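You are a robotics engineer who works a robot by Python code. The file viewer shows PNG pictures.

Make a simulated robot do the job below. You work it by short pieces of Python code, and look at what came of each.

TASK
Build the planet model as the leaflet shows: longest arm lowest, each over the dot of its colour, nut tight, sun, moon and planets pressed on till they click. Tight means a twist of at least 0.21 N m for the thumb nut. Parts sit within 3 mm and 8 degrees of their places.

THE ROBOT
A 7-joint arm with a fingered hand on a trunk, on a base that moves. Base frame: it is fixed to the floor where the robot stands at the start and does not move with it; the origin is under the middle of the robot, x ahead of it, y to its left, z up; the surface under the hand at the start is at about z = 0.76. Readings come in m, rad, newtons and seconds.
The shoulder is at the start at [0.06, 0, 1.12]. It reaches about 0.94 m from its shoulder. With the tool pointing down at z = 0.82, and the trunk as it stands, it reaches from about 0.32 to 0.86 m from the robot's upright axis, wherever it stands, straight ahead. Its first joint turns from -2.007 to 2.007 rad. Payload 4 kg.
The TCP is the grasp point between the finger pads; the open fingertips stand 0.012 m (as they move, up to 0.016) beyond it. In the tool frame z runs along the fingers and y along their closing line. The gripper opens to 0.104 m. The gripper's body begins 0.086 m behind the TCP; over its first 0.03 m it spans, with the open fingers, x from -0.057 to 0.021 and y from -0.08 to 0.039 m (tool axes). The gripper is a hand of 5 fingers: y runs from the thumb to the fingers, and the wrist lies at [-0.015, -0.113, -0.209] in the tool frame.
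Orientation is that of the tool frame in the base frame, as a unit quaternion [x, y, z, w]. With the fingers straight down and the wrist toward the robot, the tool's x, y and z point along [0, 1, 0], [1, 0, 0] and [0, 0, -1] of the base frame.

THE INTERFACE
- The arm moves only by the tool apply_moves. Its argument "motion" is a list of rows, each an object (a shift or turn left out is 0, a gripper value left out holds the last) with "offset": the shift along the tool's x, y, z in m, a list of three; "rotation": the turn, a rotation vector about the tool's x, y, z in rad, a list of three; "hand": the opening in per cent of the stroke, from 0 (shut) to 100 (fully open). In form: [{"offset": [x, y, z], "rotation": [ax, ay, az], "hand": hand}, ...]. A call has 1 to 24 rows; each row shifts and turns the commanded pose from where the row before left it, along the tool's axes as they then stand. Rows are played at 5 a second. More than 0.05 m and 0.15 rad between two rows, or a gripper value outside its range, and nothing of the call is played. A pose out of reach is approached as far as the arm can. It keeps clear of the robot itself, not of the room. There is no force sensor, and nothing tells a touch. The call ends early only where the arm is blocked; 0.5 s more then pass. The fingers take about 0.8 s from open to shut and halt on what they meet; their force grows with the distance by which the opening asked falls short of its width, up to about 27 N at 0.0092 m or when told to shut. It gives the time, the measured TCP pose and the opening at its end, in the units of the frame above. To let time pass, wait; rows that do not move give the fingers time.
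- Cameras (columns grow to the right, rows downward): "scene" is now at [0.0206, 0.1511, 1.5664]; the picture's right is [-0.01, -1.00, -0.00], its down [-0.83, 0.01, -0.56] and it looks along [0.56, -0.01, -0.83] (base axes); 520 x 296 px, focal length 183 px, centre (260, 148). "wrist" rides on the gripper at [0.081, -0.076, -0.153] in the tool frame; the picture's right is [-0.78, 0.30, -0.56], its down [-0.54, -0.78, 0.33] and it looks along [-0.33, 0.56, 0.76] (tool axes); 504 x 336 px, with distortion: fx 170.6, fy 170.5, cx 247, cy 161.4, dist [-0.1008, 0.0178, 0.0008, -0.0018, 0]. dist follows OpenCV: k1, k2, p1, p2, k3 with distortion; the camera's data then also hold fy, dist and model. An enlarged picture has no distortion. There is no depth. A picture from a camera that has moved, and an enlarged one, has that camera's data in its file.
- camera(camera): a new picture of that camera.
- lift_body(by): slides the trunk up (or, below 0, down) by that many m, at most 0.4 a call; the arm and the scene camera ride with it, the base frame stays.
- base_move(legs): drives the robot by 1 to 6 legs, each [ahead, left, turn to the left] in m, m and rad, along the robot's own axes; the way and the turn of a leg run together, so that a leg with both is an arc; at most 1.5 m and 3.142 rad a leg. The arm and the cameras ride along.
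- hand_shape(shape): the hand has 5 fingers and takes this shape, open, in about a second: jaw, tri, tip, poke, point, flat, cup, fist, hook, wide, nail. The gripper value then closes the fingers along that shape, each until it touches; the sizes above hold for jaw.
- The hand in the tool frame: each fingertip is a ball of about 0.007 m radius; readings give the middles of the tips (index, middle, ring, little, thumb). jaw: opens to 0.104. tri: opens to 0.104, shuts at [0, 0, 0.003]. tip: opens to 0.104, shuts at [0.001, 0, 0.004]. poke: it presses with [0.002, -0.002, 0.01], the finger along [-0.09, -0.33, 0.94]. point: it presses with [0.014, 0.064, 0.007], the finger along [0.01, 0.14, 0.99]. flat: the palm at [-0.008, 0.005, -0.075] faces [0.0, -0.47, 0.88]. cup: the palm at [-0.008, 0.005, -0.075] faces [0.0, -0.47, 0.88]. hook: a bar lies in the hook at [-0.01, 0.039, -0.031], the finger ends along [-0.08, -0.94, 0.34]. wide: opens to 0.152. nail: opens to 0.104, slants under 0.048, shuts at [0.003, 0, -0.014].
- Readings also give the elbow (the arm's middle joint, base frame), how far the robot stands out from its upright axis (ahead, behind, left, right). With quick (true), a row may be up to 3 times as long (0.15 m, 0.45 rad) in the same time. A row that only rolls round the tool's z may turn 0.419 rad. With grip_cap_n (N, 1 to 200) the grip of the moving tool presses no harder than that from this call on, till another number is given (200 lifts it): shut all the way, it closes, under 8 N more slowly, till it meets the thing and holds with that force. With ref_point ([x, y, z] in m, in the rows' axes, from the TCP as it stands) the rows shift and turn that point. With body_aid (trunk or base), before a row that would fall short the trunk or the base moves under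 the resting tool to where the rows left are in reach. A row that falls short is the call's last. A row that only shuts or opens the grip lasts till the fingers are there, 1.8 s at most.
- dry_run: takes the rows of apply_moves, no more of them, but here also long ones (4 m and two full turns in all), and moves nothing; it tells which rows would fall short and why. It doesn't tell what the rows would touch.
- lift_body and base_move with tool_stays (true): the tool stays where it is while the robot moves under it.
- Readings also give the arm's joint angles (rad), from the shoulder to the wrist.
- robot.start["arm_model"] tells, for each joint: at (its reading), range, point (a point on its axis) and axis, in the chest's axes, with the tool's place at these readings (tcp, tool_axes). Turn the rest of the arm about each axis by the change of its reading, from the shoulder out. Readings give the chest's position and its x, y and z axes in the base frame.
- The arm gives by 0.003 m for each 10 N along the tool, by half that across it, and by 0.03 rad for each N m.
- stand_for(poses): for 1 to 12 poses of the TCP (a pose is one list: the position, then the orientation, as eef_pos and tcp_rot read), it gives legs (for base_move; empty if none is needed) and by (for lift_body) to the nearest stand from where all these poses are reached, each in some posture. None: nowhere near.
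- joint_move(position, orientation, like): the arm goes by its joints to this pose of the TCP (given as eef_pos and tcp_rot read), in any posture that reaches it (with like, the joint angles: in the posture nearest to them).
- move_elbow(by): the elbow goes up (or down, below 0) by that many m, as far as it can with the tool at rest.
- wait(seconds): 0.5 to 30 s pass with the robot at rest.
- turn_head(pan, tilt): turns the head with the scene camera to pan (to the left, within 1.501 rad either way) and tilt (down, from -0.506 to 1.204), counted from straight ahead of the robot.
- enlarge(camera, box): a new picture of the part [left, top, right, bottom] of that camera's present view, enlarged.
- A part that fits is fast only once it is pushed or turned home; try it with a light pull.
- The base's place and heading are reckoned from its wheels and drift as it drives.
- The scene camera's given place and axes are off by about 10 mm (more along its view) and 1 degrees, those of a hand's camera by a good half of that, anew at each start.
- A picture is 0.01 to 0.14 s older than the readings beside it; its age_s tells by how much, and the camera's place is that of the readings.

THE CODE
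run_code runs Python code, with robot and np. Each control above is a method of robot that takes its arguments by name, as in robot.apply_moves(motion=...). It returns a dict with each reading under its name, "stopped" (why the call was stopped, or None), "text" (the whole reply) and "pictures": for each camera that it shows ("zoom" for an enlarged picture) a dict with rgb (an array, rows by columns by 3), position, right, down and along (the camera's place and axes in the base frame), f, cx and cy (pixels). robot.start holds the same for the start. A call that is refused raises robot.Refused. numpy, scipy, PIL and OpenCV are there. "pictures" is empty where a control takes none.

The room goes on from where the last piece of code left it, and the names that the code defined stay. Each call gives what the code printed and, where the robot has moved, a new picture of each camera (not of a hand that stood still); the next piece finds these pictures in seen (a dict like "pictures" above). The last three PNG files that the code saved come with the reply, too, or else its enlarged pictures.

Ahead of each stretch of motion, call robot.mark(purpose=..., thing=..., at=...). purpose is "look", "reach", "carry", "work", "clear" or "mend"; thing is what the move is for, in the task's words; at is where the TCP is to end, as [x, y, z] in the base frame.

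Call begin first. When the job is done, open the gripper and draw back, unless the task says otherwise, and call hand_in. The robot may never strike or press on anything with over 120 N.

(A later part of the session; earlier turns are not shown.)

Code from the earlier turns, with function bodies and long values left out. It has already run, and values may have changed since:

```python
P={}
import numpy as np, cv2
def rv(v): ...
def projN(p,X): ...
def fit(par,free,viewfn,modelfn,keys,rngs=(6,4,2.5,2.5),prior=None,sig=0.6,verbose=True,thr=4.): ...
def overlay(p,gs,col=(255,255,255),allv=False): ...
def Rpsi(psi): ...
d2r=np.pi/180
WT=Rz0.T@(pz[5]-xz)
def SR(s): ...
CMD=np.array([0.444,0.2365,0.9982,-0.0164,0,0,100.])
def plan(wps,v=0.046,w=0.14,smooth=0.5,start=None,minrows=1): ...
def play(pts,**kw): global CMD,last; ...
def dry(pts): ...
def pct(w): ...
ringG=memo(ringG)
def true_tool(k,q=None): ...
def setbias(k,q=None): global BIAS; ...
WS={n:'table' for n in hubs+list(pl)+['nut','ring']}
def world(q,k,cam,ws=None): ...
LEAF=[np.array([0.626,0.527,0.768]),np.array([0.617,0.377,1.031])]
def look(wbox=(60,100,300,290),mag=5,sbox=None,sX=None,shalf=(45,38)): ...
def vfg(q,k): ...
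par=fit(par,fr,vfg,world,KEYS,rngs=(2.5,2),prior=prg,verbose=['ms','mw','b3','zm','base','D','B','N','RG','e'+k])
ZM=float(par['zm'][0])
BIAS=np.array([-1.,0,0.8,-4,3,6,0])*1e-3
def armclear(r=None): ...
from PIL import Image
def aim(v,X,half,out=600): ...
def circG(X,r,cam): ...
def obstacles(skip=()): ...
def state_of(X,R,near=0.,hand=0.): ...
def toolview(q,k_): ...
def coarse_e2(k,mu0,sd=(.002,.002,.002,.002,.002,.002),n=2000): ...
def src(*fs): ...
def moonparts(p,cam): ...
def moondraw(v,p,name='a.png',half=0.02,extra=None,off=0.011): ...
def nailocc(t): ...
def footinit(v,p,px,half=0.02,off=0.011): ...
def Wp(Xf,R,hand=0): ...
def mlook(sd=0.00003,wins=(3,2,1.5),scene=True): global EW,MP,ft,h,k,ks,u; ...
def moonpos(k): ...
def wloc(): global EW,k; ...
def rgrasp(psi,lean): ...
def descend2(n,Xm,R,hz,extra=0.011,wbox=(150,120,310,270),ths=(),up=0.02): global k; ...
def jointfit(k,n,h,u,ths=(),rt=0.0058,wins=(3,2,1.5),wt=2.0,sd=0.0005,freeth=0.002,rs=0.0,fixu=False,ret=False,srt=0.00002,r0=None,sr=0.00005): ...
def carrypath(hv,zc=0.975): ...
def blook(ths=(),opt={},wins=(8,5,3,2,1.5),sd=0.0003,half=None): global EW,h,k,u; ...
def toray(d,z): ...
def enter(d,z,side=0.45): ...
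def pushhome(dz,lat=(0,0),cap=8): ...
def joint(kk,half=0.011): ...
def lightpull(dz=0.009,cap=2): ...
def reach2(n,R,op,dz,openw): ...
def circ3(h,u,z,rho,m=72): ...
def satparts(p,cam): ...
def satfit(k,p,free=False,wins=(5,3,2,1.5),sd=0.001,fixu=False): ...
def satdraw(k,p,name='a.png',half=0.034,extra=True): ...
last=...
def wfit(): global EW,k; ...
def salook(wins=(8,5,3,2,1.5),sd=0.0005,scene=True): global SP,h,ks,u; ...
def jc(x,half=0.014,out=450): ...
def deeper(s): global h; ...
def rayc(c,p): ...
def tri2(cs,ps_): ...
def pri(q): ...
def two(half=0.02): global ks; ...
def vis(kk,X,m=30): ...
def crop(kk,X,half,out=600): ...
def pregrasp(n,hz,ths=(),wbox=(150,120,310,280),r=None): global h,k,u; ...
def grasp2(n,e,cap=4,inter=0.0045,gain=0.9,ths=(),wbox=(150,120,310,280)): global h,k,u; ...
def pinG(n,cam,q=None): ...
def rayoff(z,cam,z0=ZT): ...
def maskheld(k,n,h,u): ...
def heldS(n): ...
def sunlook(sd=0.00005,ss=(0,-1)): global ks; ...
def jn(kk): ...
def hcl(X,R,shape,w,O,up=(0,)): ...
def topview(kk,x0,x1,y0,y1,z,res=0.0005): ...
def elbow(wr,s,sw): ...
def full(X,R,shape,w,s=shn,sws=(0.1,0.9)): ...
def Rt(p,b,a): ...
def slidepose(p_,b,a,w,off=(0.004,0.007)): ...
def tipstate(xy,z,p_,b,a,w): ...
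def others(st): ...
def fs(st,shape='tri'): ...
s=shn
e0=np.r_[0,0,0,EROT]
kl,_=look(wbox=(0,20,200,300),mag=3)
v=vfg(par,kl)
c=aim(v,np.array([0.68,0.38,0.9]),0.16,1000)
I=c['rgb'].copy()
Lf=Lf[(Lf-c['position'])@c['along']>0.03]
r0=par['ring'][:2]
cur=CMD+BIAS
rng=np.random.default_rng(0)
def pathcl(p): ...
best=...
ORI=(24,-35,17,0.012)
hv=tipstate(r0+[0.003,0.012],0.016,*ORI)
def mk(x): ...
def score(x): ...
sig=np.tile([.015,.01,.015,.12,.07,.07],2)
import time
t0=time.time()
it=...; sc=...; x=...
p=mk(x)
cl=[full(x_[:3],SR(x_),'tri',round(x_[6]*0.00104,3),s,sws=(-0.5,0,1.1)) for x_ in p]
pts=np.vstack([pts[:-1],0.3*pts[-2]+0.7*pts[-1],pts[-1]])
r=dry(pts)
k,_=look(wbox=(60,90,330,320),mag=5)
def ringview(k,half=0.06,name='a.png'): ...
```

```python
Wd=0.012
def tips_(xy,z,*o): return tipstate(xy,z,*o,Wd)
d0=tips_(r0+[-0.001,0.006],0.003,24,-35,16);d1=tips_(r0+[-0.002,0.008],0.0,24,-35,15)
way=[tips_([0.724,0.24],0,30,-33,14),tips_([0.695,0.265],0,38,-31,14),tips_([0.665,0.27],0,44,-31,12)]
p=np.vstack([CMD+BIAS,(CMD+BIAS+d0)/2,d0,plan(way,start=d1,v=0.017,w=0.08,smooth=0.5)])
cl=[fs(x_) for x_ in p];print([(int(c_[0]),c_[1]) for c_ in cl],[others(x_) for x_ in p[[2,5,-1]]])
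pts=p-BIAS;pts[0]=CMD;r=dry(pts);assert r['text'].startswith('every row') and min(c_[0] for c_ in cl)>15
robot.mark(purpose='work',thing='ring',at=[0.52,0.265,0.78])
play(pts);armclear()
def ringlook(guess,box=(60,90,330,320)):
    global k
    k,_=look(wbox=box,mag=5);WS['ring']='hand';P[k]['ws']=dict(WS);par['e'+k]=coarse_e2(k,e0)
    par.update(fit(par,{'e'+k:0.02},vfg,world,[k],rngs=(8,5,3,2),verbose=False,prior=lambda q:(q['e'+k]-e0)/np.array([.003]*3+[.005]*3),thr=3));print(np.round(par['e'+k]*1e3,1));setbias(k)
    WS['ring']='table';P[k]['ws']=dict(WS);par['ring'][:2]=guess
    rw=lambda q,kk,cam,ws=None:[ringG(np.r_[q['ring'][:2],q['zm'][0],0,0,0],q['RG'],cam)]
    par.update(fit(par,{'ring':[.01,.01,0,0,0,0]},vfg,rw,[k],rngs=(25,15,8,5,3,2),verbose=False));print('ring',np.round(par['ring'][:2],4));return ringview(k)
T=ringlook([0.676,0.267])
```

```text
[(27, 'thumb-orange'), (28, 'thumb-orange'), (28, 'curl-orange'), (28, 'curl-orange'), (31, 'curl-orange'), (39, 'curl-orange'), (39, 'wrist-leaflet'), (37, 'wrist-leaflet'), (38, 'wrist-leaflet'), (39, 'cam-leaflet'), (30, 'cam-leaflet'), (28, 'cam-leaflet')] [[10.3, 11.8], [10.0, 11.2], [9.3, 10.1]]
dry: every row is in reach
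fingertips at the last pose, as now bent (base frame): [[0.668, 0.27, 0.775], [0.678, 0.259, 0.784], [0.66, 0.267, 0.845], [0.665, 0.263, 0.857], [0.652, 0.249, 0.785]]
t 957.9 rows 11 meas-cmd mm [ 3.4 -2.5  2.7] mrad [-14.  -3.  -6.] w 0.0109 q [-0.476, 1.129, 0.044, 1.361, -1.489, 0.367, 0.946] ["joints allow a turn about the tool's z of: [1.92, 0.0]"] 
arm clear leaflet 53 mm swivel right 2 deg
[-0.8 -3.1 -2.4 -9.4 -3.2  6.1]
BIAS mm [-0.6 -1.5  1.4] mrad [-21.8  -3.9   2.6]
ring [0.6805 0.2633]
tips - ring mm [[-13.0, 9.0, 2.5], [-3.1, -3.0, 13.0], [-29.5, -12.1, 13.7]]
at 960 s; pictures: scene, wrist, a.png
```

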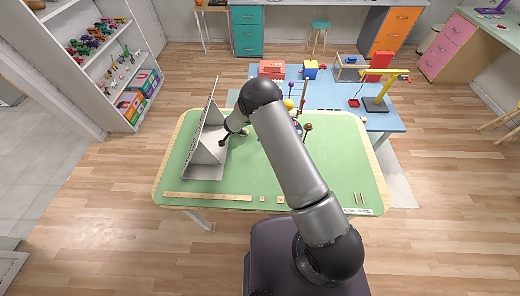

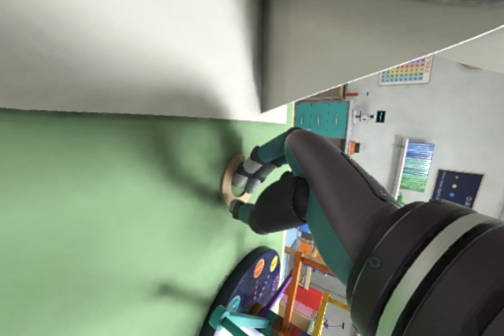

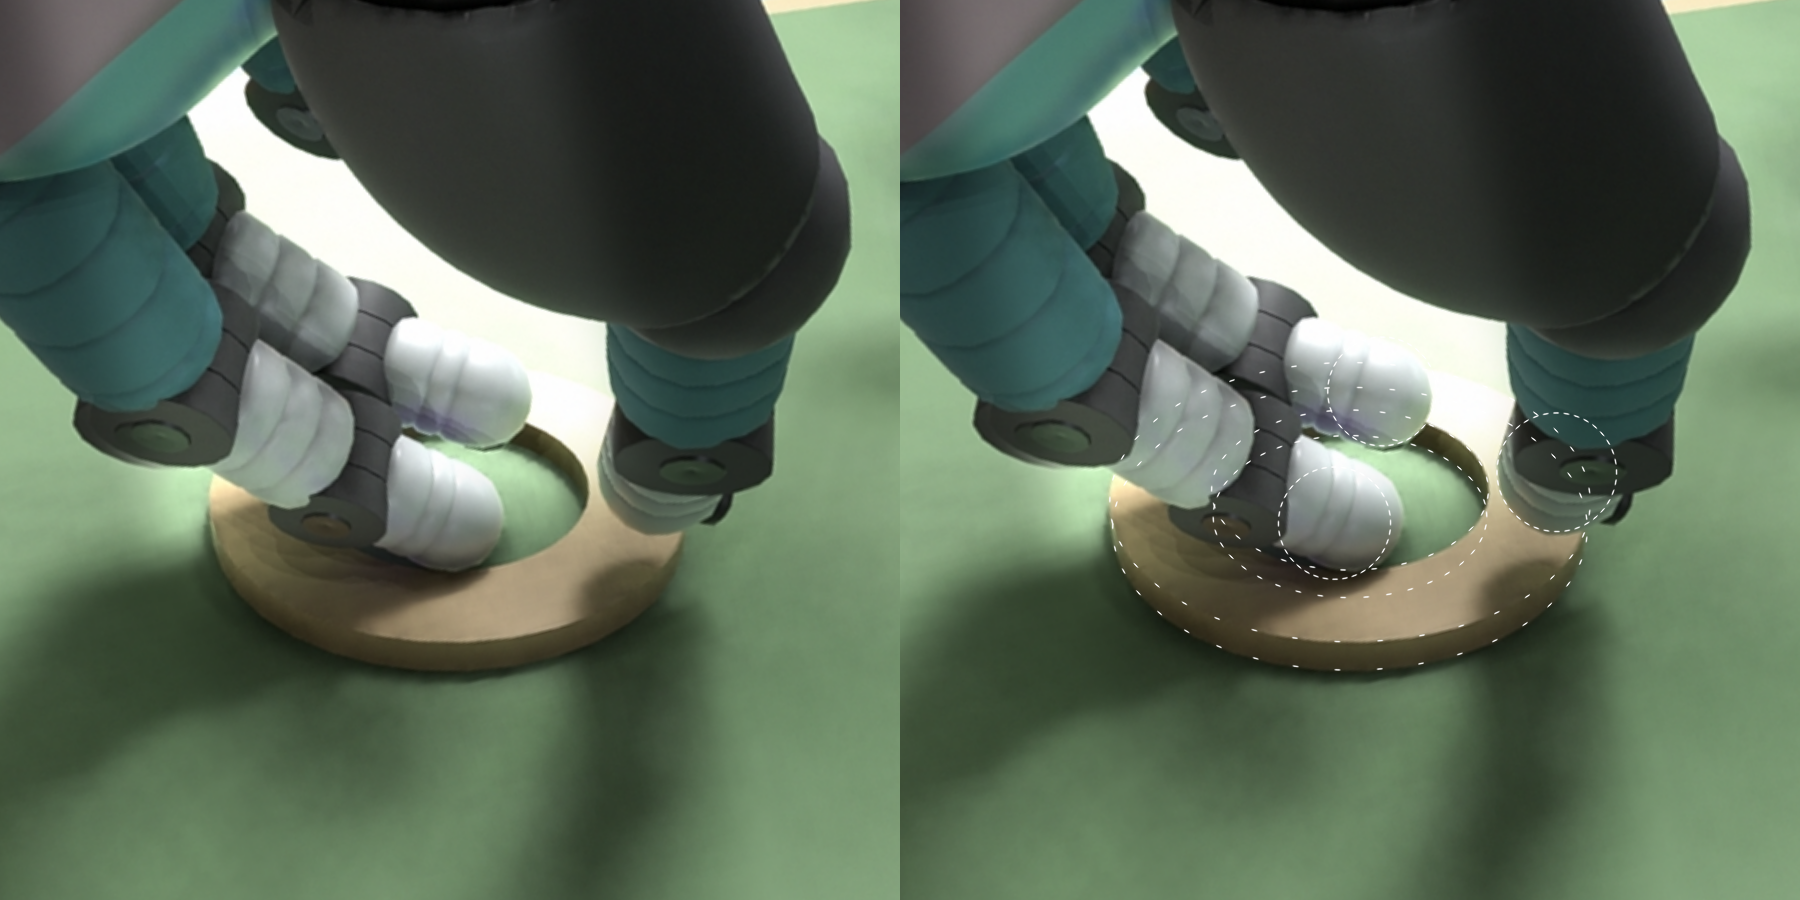

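```python
am=robot.start['arm_model'];print(type(am),list(am) if isinstance(am,dict) else len(am))
J=am['joints'] if 'joints' in am else None
A7=np.array(am['tool_axes'])@np.array(J[6]['axis']);print(A7)
def bend(st,sw=0.1):
    R=SR(st);wr=st[:3]+R@WT;f=wr-elbow(wr,s,sw);return round(float(np.arccos(abs(f@(R@A7))/np.linalg.norm(f))),2)
print(bend(CMD+BIAS,0.03))
for xy in ([0.64,0.268],[0.6,0.27],[0.56,0.27],[0.52,0.265]):
    res=[]
    for p_ in range(10,61,10):
        for b in (-20,-26,-32):
          for a in (3,8,13,18):
            st=tips_(xy,0,p_,b,a)
            if min(others(st))<5.9: continue
            res.append((int(fs(st)[0]),p_,b,a,bend(st)))
    res.sort(key=lambda r:-r[0]);print(xy,res[:3],[r for r in res if r[4]>0.33][:3])
for p_ in range(-10,91,15):
    st=np.r_[0.532,0.265,ZM+0.0105,p_*d2r,0,0,pct(0.078)];print(p_,fs(st)[:2],bend(st),end='; ')
```

```text
<class 'dict'> ['at', 'range', 'point', 'axis', 'slides', 'tcp', 'tool_axes']
Traceback (most recent call last):
  File "code473", line 3, in <module>
    A7=np.array(am['tool_axes'])@np.array(J[6]['axis']);print(A7)
                                          ~^^^
TypeError: 'NoneType' object is not subscriptable
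at 960 s; pictures: none, as the robot has not moved
```

```python
A7=np.array(am['tool_axes'])@np.array(am['axis'][6]);print(A7)
def bend(st,sw=0.1):
    R=SR(st);wr=st[:3]+R@WT;f=wr-elbow(wr,s,sw);return round(float(np.arccos(abs(f@(R@A7))/np.linalg.norm(f))),2)
print(bend(CMD+BIAS,0.03))
for xy in ([0.64,0.268],[0.6,0.27],[0.56,0.27],[0.52,0.265]):
    res=[]
    for p_ in range(10,61,10):
        for b in (-20,-26,-32):
          for a in (3,8,13,18):
            st=tips_(xy,0,p_,b,a)
            if min(others(st))<5.9: continue
            res.append((int(fs(st)[0]),p_,b,a,bend(st)))
    res.sort(key=lambda r:-r[0]);print(xy,res[:3],[r for r in res if r[4]>0.33][:3])
for p_ in range(-10,91,15):
    st=np.r_[0.532,0.265,ZM+0.0105,p_*d2r,0,0,pct(0.078)];print(p_,fs(st)[:2],bend(st),end='; ')
```

```text
[-0.      0.6018  0.7986]
0.37
[0.64, 0.268] [(47, 60, -32, 18, 0.33), (41, 50, -32, 8, 0.37), (39, 40, -20, 18, 0.42)] [(41, 50, -32, 8, 0.37), (39, 40, -20, 18, 0.42), (37, 50, -26, 18, 0.37)]
[0.6, 0.27] [(51, 40, -26, 3, 0.42), (50, 50, -32, 8, 0.44), (49, 50, -26, 13, 0.31)] [(51, 40, -26, 3, 0.42), (50, 50, -32, 8, 0.44), (49, 60, -32, 18, 0.36)]
[0.56, 0.27] [(66, 60, -32, 18, 0.41), (64, 60, -32, 13, 0.42), (63, 50, -32, 13, 0.48)] [(66, 60, -32, 18, 0.41), (64, 60, -32, 13, 0.42), (63, 50, -32, 13, 0.48)]
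[0.52, 0.265] [(68, 40, -26, 3, 0.57), (67, 30, -26, 3, 0.61), (66, 40, -26, 8, 0.5)] [(68, 40, -26, 3, 0.57), (67, 30, -26, 3, 0.61), (66, 40, -26, 8, 0.5)]
-10 (20, 'cam-leaflet') 0.53; 5 (32, 'curl-teal') 0.44; 20 (37, 'curl-teal') 0.36; 35 (41, 'curl-teal') 0.31; 50 (40, 'palm-teal') 0.31; 65 (23, 'wrist-Uranus') 0.4; 80 (3, 'wrist-Uranus') 0.54;
at 960 s; pictures: none, as the robot has not moved
```

```python
BIAS[2]=0.0005;c0=tips_([0.669,0.268],0.0003,45,-31,11)
way=[tips_([0.62,0.267],0,48,-31,9),tips_([0.56,0.267],0,45,-29,8),tips_([0.503,0.262],0,42,-27,7)]
p=np.vstack([CMD+BIAS,plan(way,start=c0,v=0.024,w=0.08,smooth=0.5)])
cl=[fs(x_) for x_ in p];print([(int(c_[0]),c_[1]) for c_ in cl],[others(x_) for x_ in p[[2,5,-1]]])
pts=p-BIAS;pts[0]=CMD;print(np.round((pts[1]-pts[0])*1e3,1));r=dry(pts);assert r['text'].startswith('every row') and min(c_[0] for c_ in cl)>15
play(pts);armclear()
T=ringlook([0.518,0.263],box=(60,90,330,336))
```

```text
[(28, 'cam-leaflet'), (34, 'cam-leaflet'), (33, 'cam-leaflet'), (38, 'cam-leaflet'), (46, 'thumb-teal'), (53, 'thumb-teal'), (54, 'curl-teal'), (60, 'curl-teal'), (64, 'palm-leaflet'), (63, 'palm-leaflet')] [[9.3, 9.5], [9.0, 8.6], [8.2, 7.8]]
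[  2.5  -4.   -1.9  27.1  13.6 -23.8   0. ]
dry: every row is in reach
fingertips at the last pose, as now bent (base frame): [[0.503, 0.262, 0.772], [0.514, 0.25, 0.78], [0.496, 0.252, 0.842], [0.501, 0.246, 0.853], [0.488, 0.24, 0.78]]
t 962.7 rows 9 meas-cmd mm [-0.4 -1.   3.6] mrad [-11.  -2. -12.] w 0.0122 q [-0.433, 0.958, 0.243, 1.955, -2.286, 0.632, 1.852] ["joints allow a turn about the tool's z of: [3.316, -5.934]"] 
arm clear leaflet 95 mm swivel right 12 deg
[-0.9 -3.7 -2.4 -6.9 -2.7  4. ]
BIAS mm [-3.8  0.6  4.3] mrad [-17.5  -1.8  -7.3]
ring [0.5162 0.2618]
tips - ring mm [[-18.8, 1.6, 5.1], [-5.6, -9.8, 12.7], [-31.9, -19.4, 12.1]]
at 965 s; pictures: scene, wrist, a.png
```

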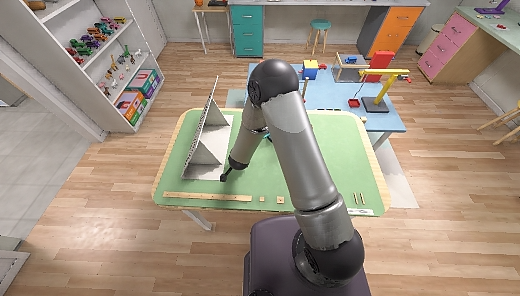

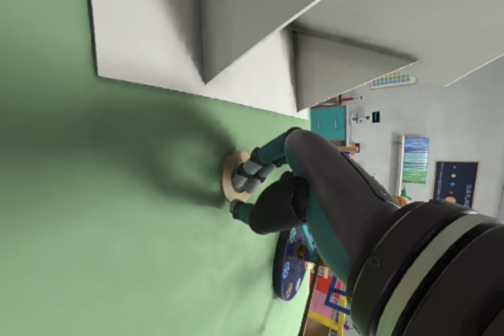

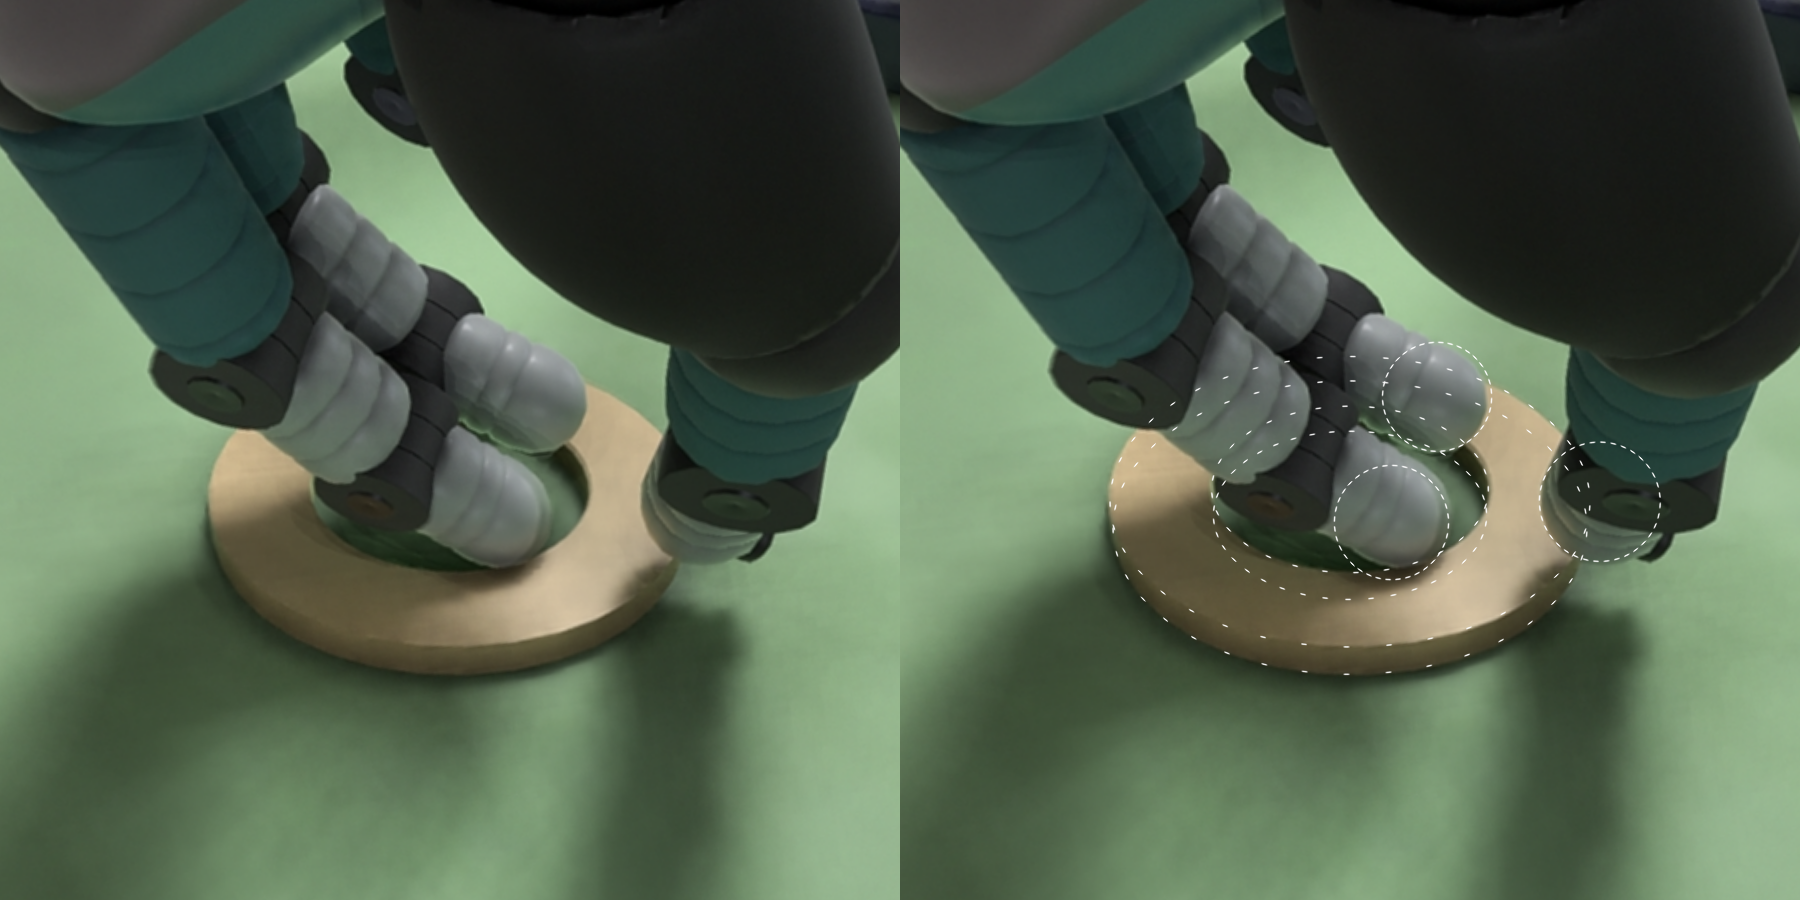

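```python
cur=CMD+BIAS;BIAS[:]=[-0.003,0,0.0003,-0.018,-0.002,0.002,0];r0=par['ring'][:2].copy();psr=32*d2r
HR=np.array([0.0,0.0008,0.0035])
def ringwp(z,w,psi=None,tilt=0.0):
    R=Rpsi(psr if psi is None else psi)@rv(np.array([tilt,0,0]));return state_of(np.r_[par['ring'][:2],ZM+0.007+z]-R@HR,R,psr,pct(w))
a=CMD+BIAS;a[2]+=0.018;hv=ringwp(0.014,0.078,tilt=-0.01);m=(a+hv)/2;m[2]=hv[2]+0.012;m[6]=hv[6]*0.8
p=plan([a,m,hv],start=CMD+BIAS,v=0.02,w=0.12,smooth=0.4)
def lowtip(st):
    a_=st[6]*0.00104/2+0.007;return round(float(((np.array([[.009,a_,.004],[-.009,a_,.004],[0,-a_,.003]])@SR(st).T+st[:3])[:,2].min()-ZM-0.007)*1e3),1)
print([(int(fs(x_)[0]),lowtip(x_)) for x_ in p],(SR(hv)@[0,-0.077,-0.001])[2])
pts=p-BIAS;pts[0]=CMD;r=dry(pts);assert r['text'].startswith('every row')
robot.mark(purpose='reach',thing='ring',at=[float(r0[0]),float(r0[1]),0.777])
play(pts);armclear()
T=ringlook(r0,box=(60,90,330,336))
```

```text
[(61, -0.2), (65, 11.1), (72, 18.7), (69, 20.8), (61, 20.0), (53, 16.3), (47, 14.0)] 0.00022996283368583218
dry: every row is in reach
fingertips at the last pose, as now bent (base frame): [[0.525, 0.274, 0.785], [0.534, 0.259, 0.786], [0.525, 0.235, 0.845], [0.531, 0.224, 0.852], [0.507, 0.252, 0.786]]
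t 967.2 rows 6 meas-cmd mm [-0.4 -3.9 -1. ] mrad [-13.  -3.  -6.] w 0.0818 q [0.072, 1.04, 0.571, 1.929, -2.658, 0.431, 2.142] ["joints allow a turn about the tool's z of: [3.491, -5.76]"] 
arm clear Uranus 112 mm swivel right 29 deg
Traceback (most recent call last):
  File "code476", line 13, in <module>
    T=ringlook(r0,box=(60,90,330,336))
  File "code472", line 13, in ringlook
    par.update(fit(par,{'e'+k:0.02},vfg,world,[k],rngs=(8,5,3,2),verbose=False,prior=lambda q:(q['e'+k]-e0)/np.array([.003]*3+[.005]*3),thr=3));print(np.round(par['e'+k]*1e3,1));setbias(k)
               ~~~^^^^^^^^^^^^^^^^^^^^^^^^^^^^^^^^^^^^^^^^^^^^^^^^^^^^^^^^^^^^^^^^^^^^^^^^^^^^^^^^^^^^^^^^^^^^^^^^^^^^^^^^^^^^^^^^^^^^^^^^^^^^
ValueError: need at least one array to concatenate
at 967 s; pictures: scene, wrist, 5839_zoom.png, 5840_zoom.png, 5841_zoom.png
```

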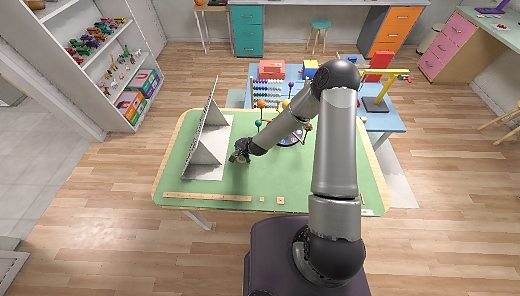

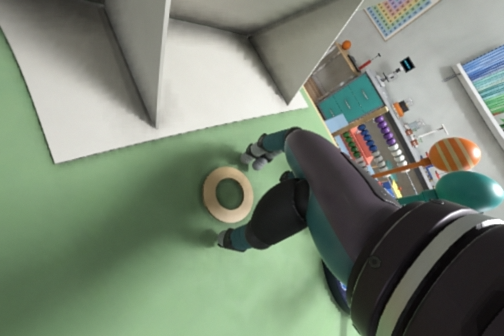

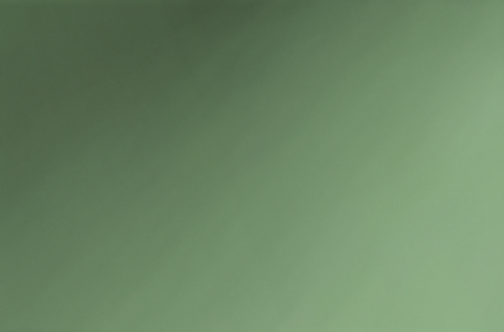

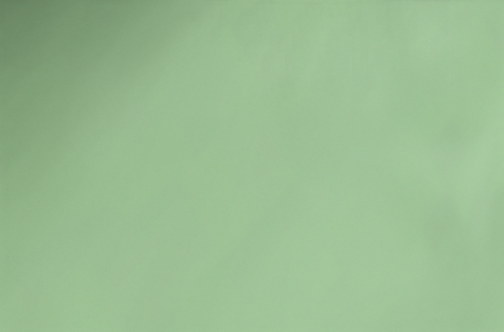

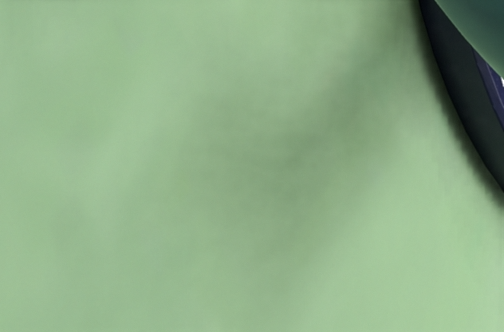

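```python
WS['ring']='table'
rw=lambda q,kk,cam,ws=None:[ringG(np.r_[q['ring'][:2],q['zm'][0],0,0,0],q['RG'],cam)]
e1=np.array([-1,-3,-2,-8,0,6])*1e-3
def rlook(box=(150,110,310,280),half=0.06):
    global k
    k,_=look(wbox=box,mag=6);par['e'+k]=e1.copy()
    par.update(fit(par,{'e'+k:0.02},vfg,rw,[k],rngs=(25,15,8,5,3,2),verbose=False,prior=lambda q:(q['e'+k]-e1)/np.array([.004]*3+[.003]*3),thr=3));print(np.round(par['e'+k]*1e3,1));setbias(k)
    X,R=true_tool(k);print('ring in tool',np.round(R.T@(np.r_[par['ring'][:2],ZM+0.007]-X)*1e3,1),'up in tool',np.round(R.T@[0,0,1.]*1e3));return ringview(k,half)
T=rlook()
```

```text
[ 0.6  0.3 -0.3 -7.9  0.6  6.1]
BIAS mm [-1.3 -4.8 -1.4] mrad [-20.9  -4.9  -5.1]
ring in tool [ 5.1  1.7 15.8] up in tool [   -6.    14. -1000.]
tips - ring mm [[36.0, 27.2, 11.5], [44.9, 11.7, 12.1], [-40.2, -30.3, 11.5]]
at 967 s; pictures: a.png
```

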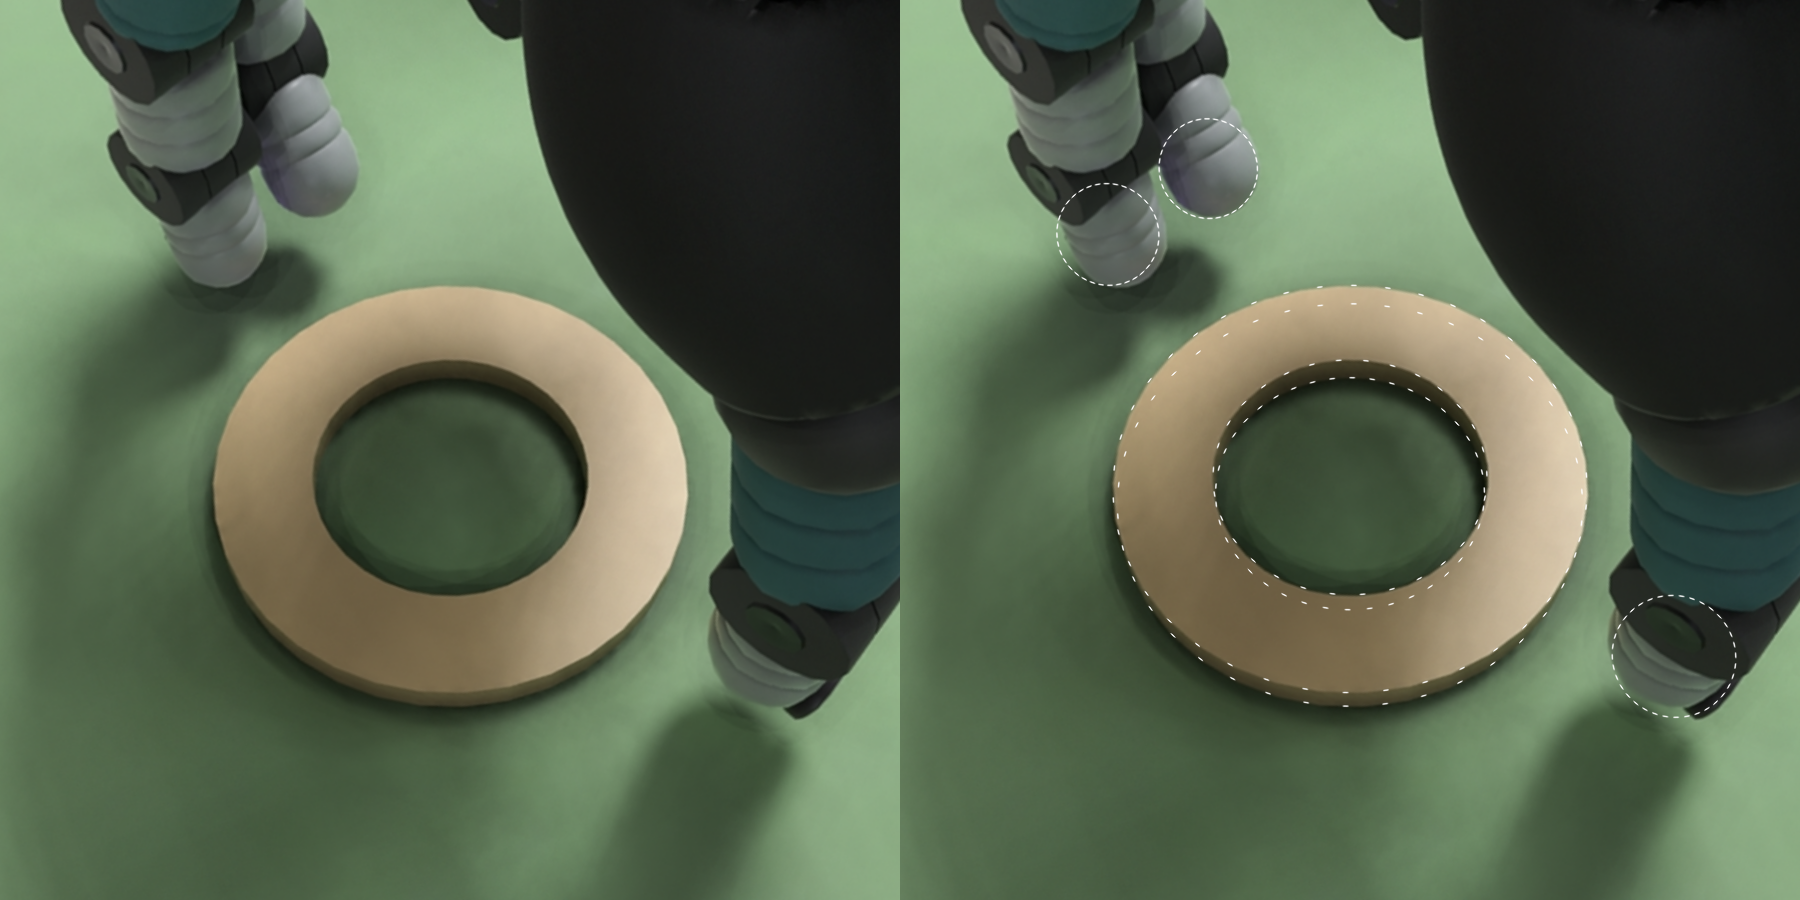

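```python
BIAS[:2]=0.7*BIAS[:2]+0.3*np.array([-0.002,-0.002]);BIAS[2]=-0.0005
g=ringwp(-0.0015,0.073,tilt=-0.008)-BIAS;m=g.copy();m[2]+=0.007;m2=g.copy();m2[2]+=0.0025
play(np.vstack([CMD,m,m2,g]));print(np.array(last['fingertips'])[[0,1,4]].tolist())
T=rlook()
```

```text
t 968.4 rows 3 meas-cmd mm [ 0.1 -0.7  4.9] mrad [-6. -6. -0.] w 0.0695 q [0.086, 1.089, 0.604, 1.902, -2.611, 0.44, 2.059] ["joints allow a turn about the tool's z of: [3.491, -5.76]"] 
[[0.008, 0.042, 0.0042], [-0.0101, 0.0401, 0.0029], [0.0001, -0.0421, 0.0033]]
[ 1.1 -0.9  0.6 -7.   0.6  6.6]
BIAS mm [-1.  -2.8  4.2] mrad [-14.2  -6.5  -0.9]
ring in tool [-0.7 -0.2  6.7] up in tool [    1.     4. -1000.]
tips - ring mm [[31.0, 30.0, 2.7], [39.1, 13.7, 3.9], [-35.8, -21.7, 3.2]]
at 968 s; pictures: scene, wrist, a.png
```

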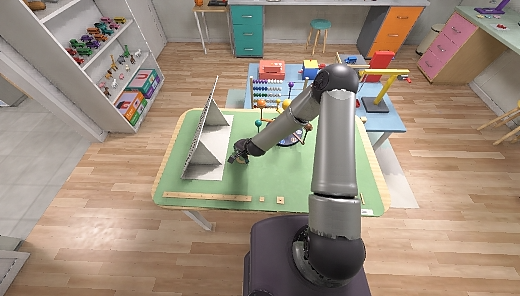

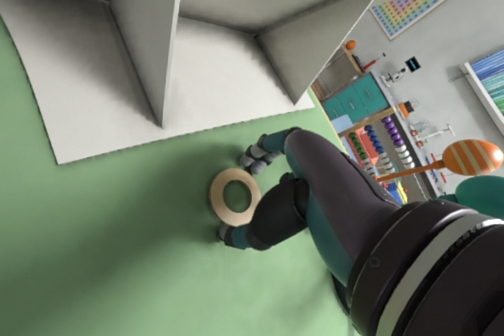

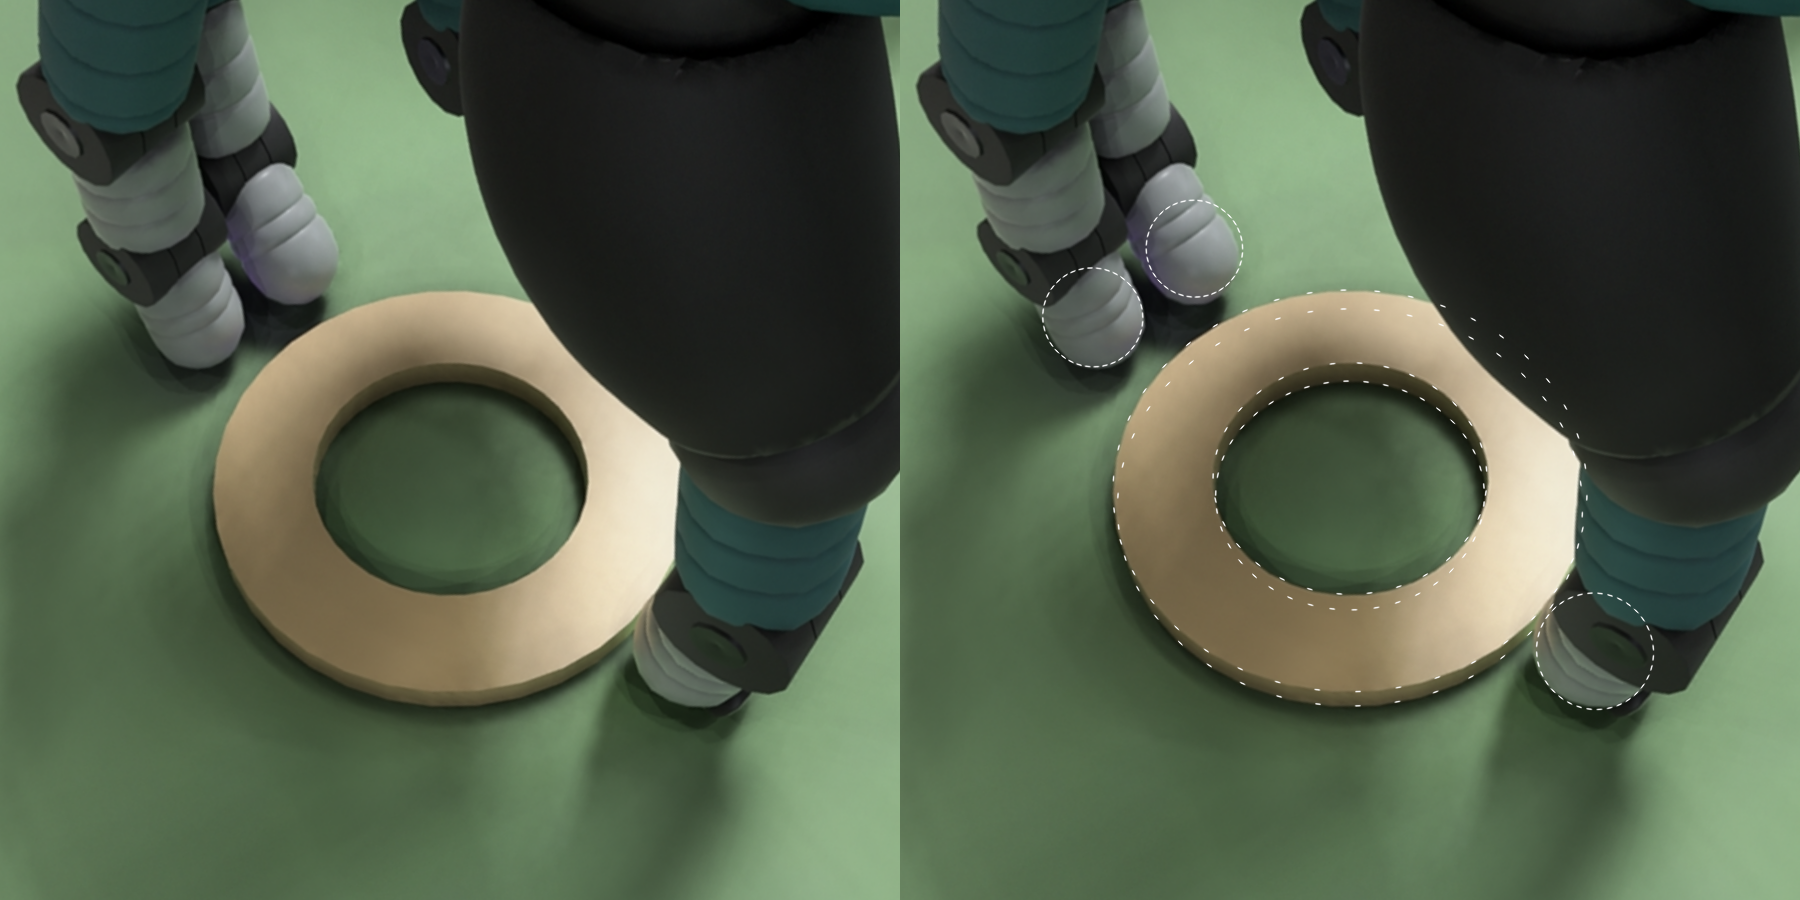

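```python
ks_=[x for x in P if x[0]=='w' and x[1:].isdigit() and 'r' in P[x] and P[x]['r'].get('shape')=='nail'];print(ks_)
for x in ks_[:8]:
    X,R=true_tool(x);print(x,np.round(X,4),P[x]['r']['gripper_width'],np.array(P[x]['tips'])[[0,4]].tolist(),np.round(P[x]['cmd'][[2,6]],4))
Is=[]
for x in (ks_[:4]+ks_[-2:])[:6]:
    c=aim(toolview(par,x),np.array([0.003,0,-0.012]),0.045,600);I=np.clip((c['rgb']/255)**0.7*255*1.2,0,255).astype(np.uint8).copy();cv2.putText(I,x,(5,25),0,0.8,(255,0,0),2);Is.append(I)
Image.fromarray(np.vstack([np.hstack(Is[:3]),np.hstack(Is[3:6])])).save('a.png');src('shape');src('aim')
```

```text
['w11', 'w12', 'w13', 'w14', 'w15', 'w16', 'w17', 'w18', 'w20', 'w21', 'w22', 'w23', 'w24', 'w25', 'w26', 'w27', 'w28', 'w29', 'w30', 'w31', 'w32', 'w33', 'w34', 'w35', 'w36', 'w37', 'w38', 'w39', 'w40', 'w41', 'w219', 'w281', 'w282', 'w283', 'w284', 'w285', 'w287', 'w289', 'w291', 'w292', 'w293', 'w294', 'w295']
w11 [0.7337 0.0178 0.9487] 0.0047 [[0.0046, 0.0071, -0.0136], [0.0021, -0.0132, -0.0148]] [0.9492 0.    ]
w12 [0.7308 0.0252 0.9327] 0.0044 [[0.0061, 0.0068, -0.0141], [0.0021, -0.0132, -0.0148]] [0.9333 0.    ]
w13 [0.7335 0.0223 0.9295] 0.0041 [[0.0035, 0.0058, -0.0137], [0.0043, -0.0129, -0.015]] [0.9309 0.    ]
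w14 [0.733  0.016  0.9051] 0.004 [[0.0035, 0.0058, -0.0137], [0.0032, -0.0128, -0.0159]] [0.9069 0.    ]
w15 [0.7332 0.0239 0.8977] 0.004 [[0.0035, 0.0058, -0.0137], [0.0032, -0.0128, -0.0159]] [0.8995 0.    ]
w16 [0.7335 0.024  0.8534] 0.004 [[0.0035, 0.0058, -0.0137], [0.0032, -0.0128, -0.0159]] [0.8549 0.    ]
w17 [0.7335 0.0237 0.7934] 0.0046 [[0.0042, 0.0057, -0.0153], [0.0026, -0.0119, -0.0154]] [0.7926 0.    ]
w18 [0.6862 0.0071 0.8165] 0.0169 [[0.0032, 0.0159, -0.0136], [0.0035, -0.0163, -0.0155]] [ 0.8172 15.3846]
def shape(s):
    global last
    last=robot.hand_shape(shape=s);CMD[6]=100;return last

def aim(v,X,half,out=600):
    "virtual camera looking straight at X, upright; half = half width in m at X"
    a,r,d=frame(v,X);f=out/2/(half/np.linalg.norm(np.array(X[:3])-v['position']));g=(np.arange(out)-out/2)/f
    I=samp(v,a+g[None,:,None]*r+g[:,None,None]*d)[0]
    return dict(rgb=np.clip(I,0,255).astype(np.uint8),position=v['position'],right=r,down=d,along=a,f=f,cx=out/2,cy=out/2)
at 968 s; pictures: a.png
```

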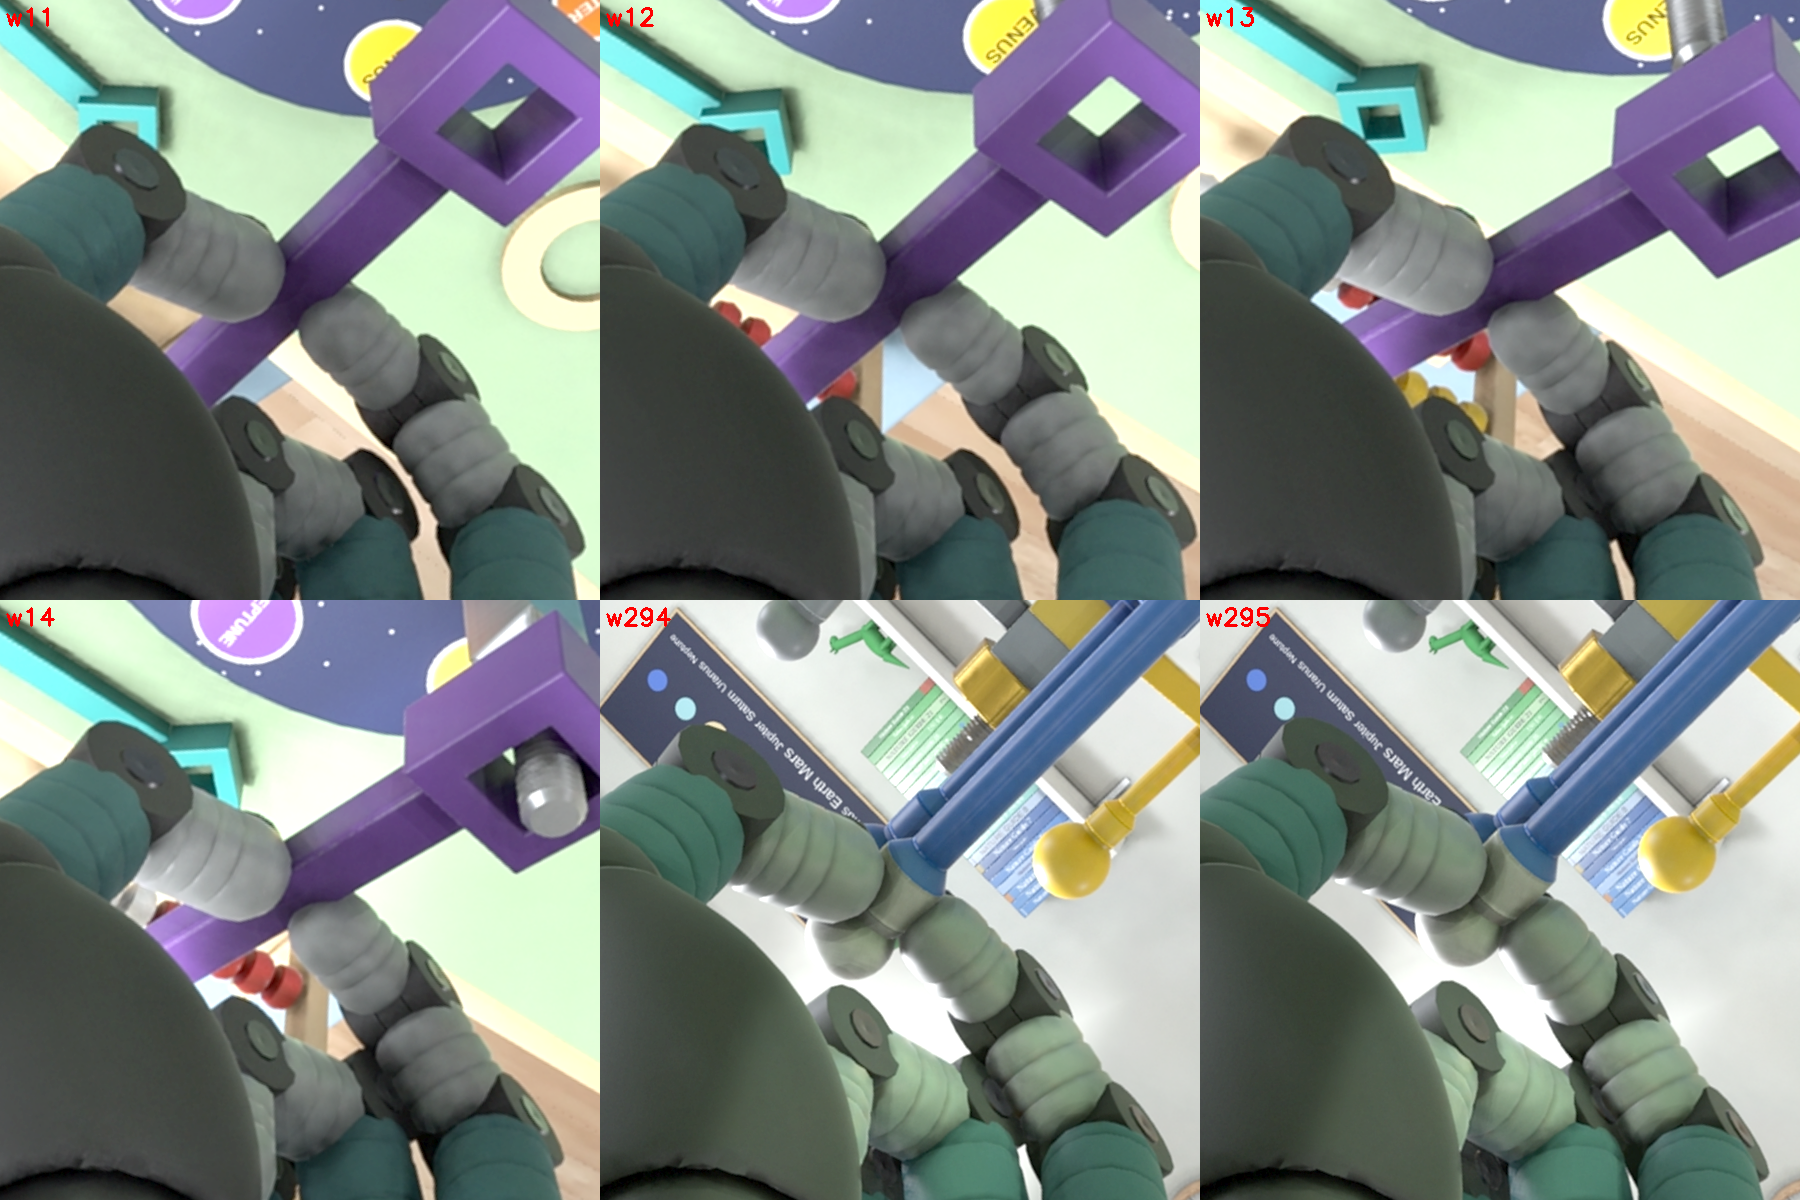

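```python
for x in ('w18','w20','w219','w281','w282','w283','w284'):
    X,R=true_tool(x);print(x,np.round(X,4),P[x]['r']['gripper_width'],np.array(P[x]['tips'])[[0,4]].tolist(),np.round(P[x]['cmd'][[2,6]],4),np.round(par['e'+x]*1e3,1))
Is=[];CS={}
for x in ('w18','w282'):
    c=aim(toolview(par,x),np.array([0.003,0.005,-0.012]),0.05,900);CS[x]=c;I=np.clip((c['rgb']/255)**0.7*255*1.2,0,255).astype(np.uint8).copy()
    for y in np.arange(-0.05,0.061,0.01):
        for z in (-0.034,-0.024,-0.014,-0.004):
            q_=projN(c,np.array([[0.0105,y,z]]))[0];cv2.circle(I,(int(q_[0]),int(q_[1])),3,(255,0,0),-1)
            if z==-0.004: cv2.putText(I,'%d'%round(y*1e3),(int(q_[0])+5,int(q_[1])),0,0.5,(255,0,0),1)
    Is.append(I)
Image.fromarray(np.hstack(Is)).save('a.png')
```

```text
w18 [0.6862 0.0071 0.8165] 0.0169 [[0.0032, 0.0159, -0.0136], [0.0035, -0.0163, -0.0155]] [ 0.8172 15.3846] [-0.8 -0.9 -0.7 -2.2  0.3 -1. ]
w20 [0.6844 0.0203 0.805 ] 0.0171 [[0.0032, 0.0159, -0.0136], [0.0025, -0.0148, -0.0159]] [ 0.8033 15.3846] [-1.4 -0.5  0.1 -2.5 -0.8  1.4]
w219 [0.3285 0.1689 0.8489] 0.0977 [[0.0, 0.0572, 0.0033], [0.0001, -0.0595, 0.0018]] [  0.8492 100.    ] [-1.9  1.1  0.2 -0.1 -0.1 -0. ]
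w281 [0.3584 0.1695 0.7991] 0.0972 [[-0.0001, 0.0579, 0.0023], [0.0011, -0.058, 0.002]] [  0.8003 100.    ] [-2.8  0.5 -0.1 -0.1 -0.2 -0.1]
w282 [0.3566 0.1716 0.7623] 0.0268 [[0.002, 0.0187, -0.0136], [0.0017, -0.0226, -0.015]] [ 0.7649 21.1538] [-1.2  0.8 -0.5 -0.1 -0.  -0.1]
w283 [0.3586 0.1706 0.7589] 0.0088 [[0.0036, 0.0101, -0.0134], [0.0032, -0.0136, -0.0155]] [0.7622 0.    ] [-2.1  0.9  3.1 -0.  -0.1  0. ]
w284 [0.3593 0.1717 0.7769] 0.007 [[0.0049, 0.0089, -0.0141], [0.0033, -0.0125, -0.0157]] [0.7782 0.    ] [0. 0. 0. 0. 0. 0.]
at 968 s; pictures: a.png
```

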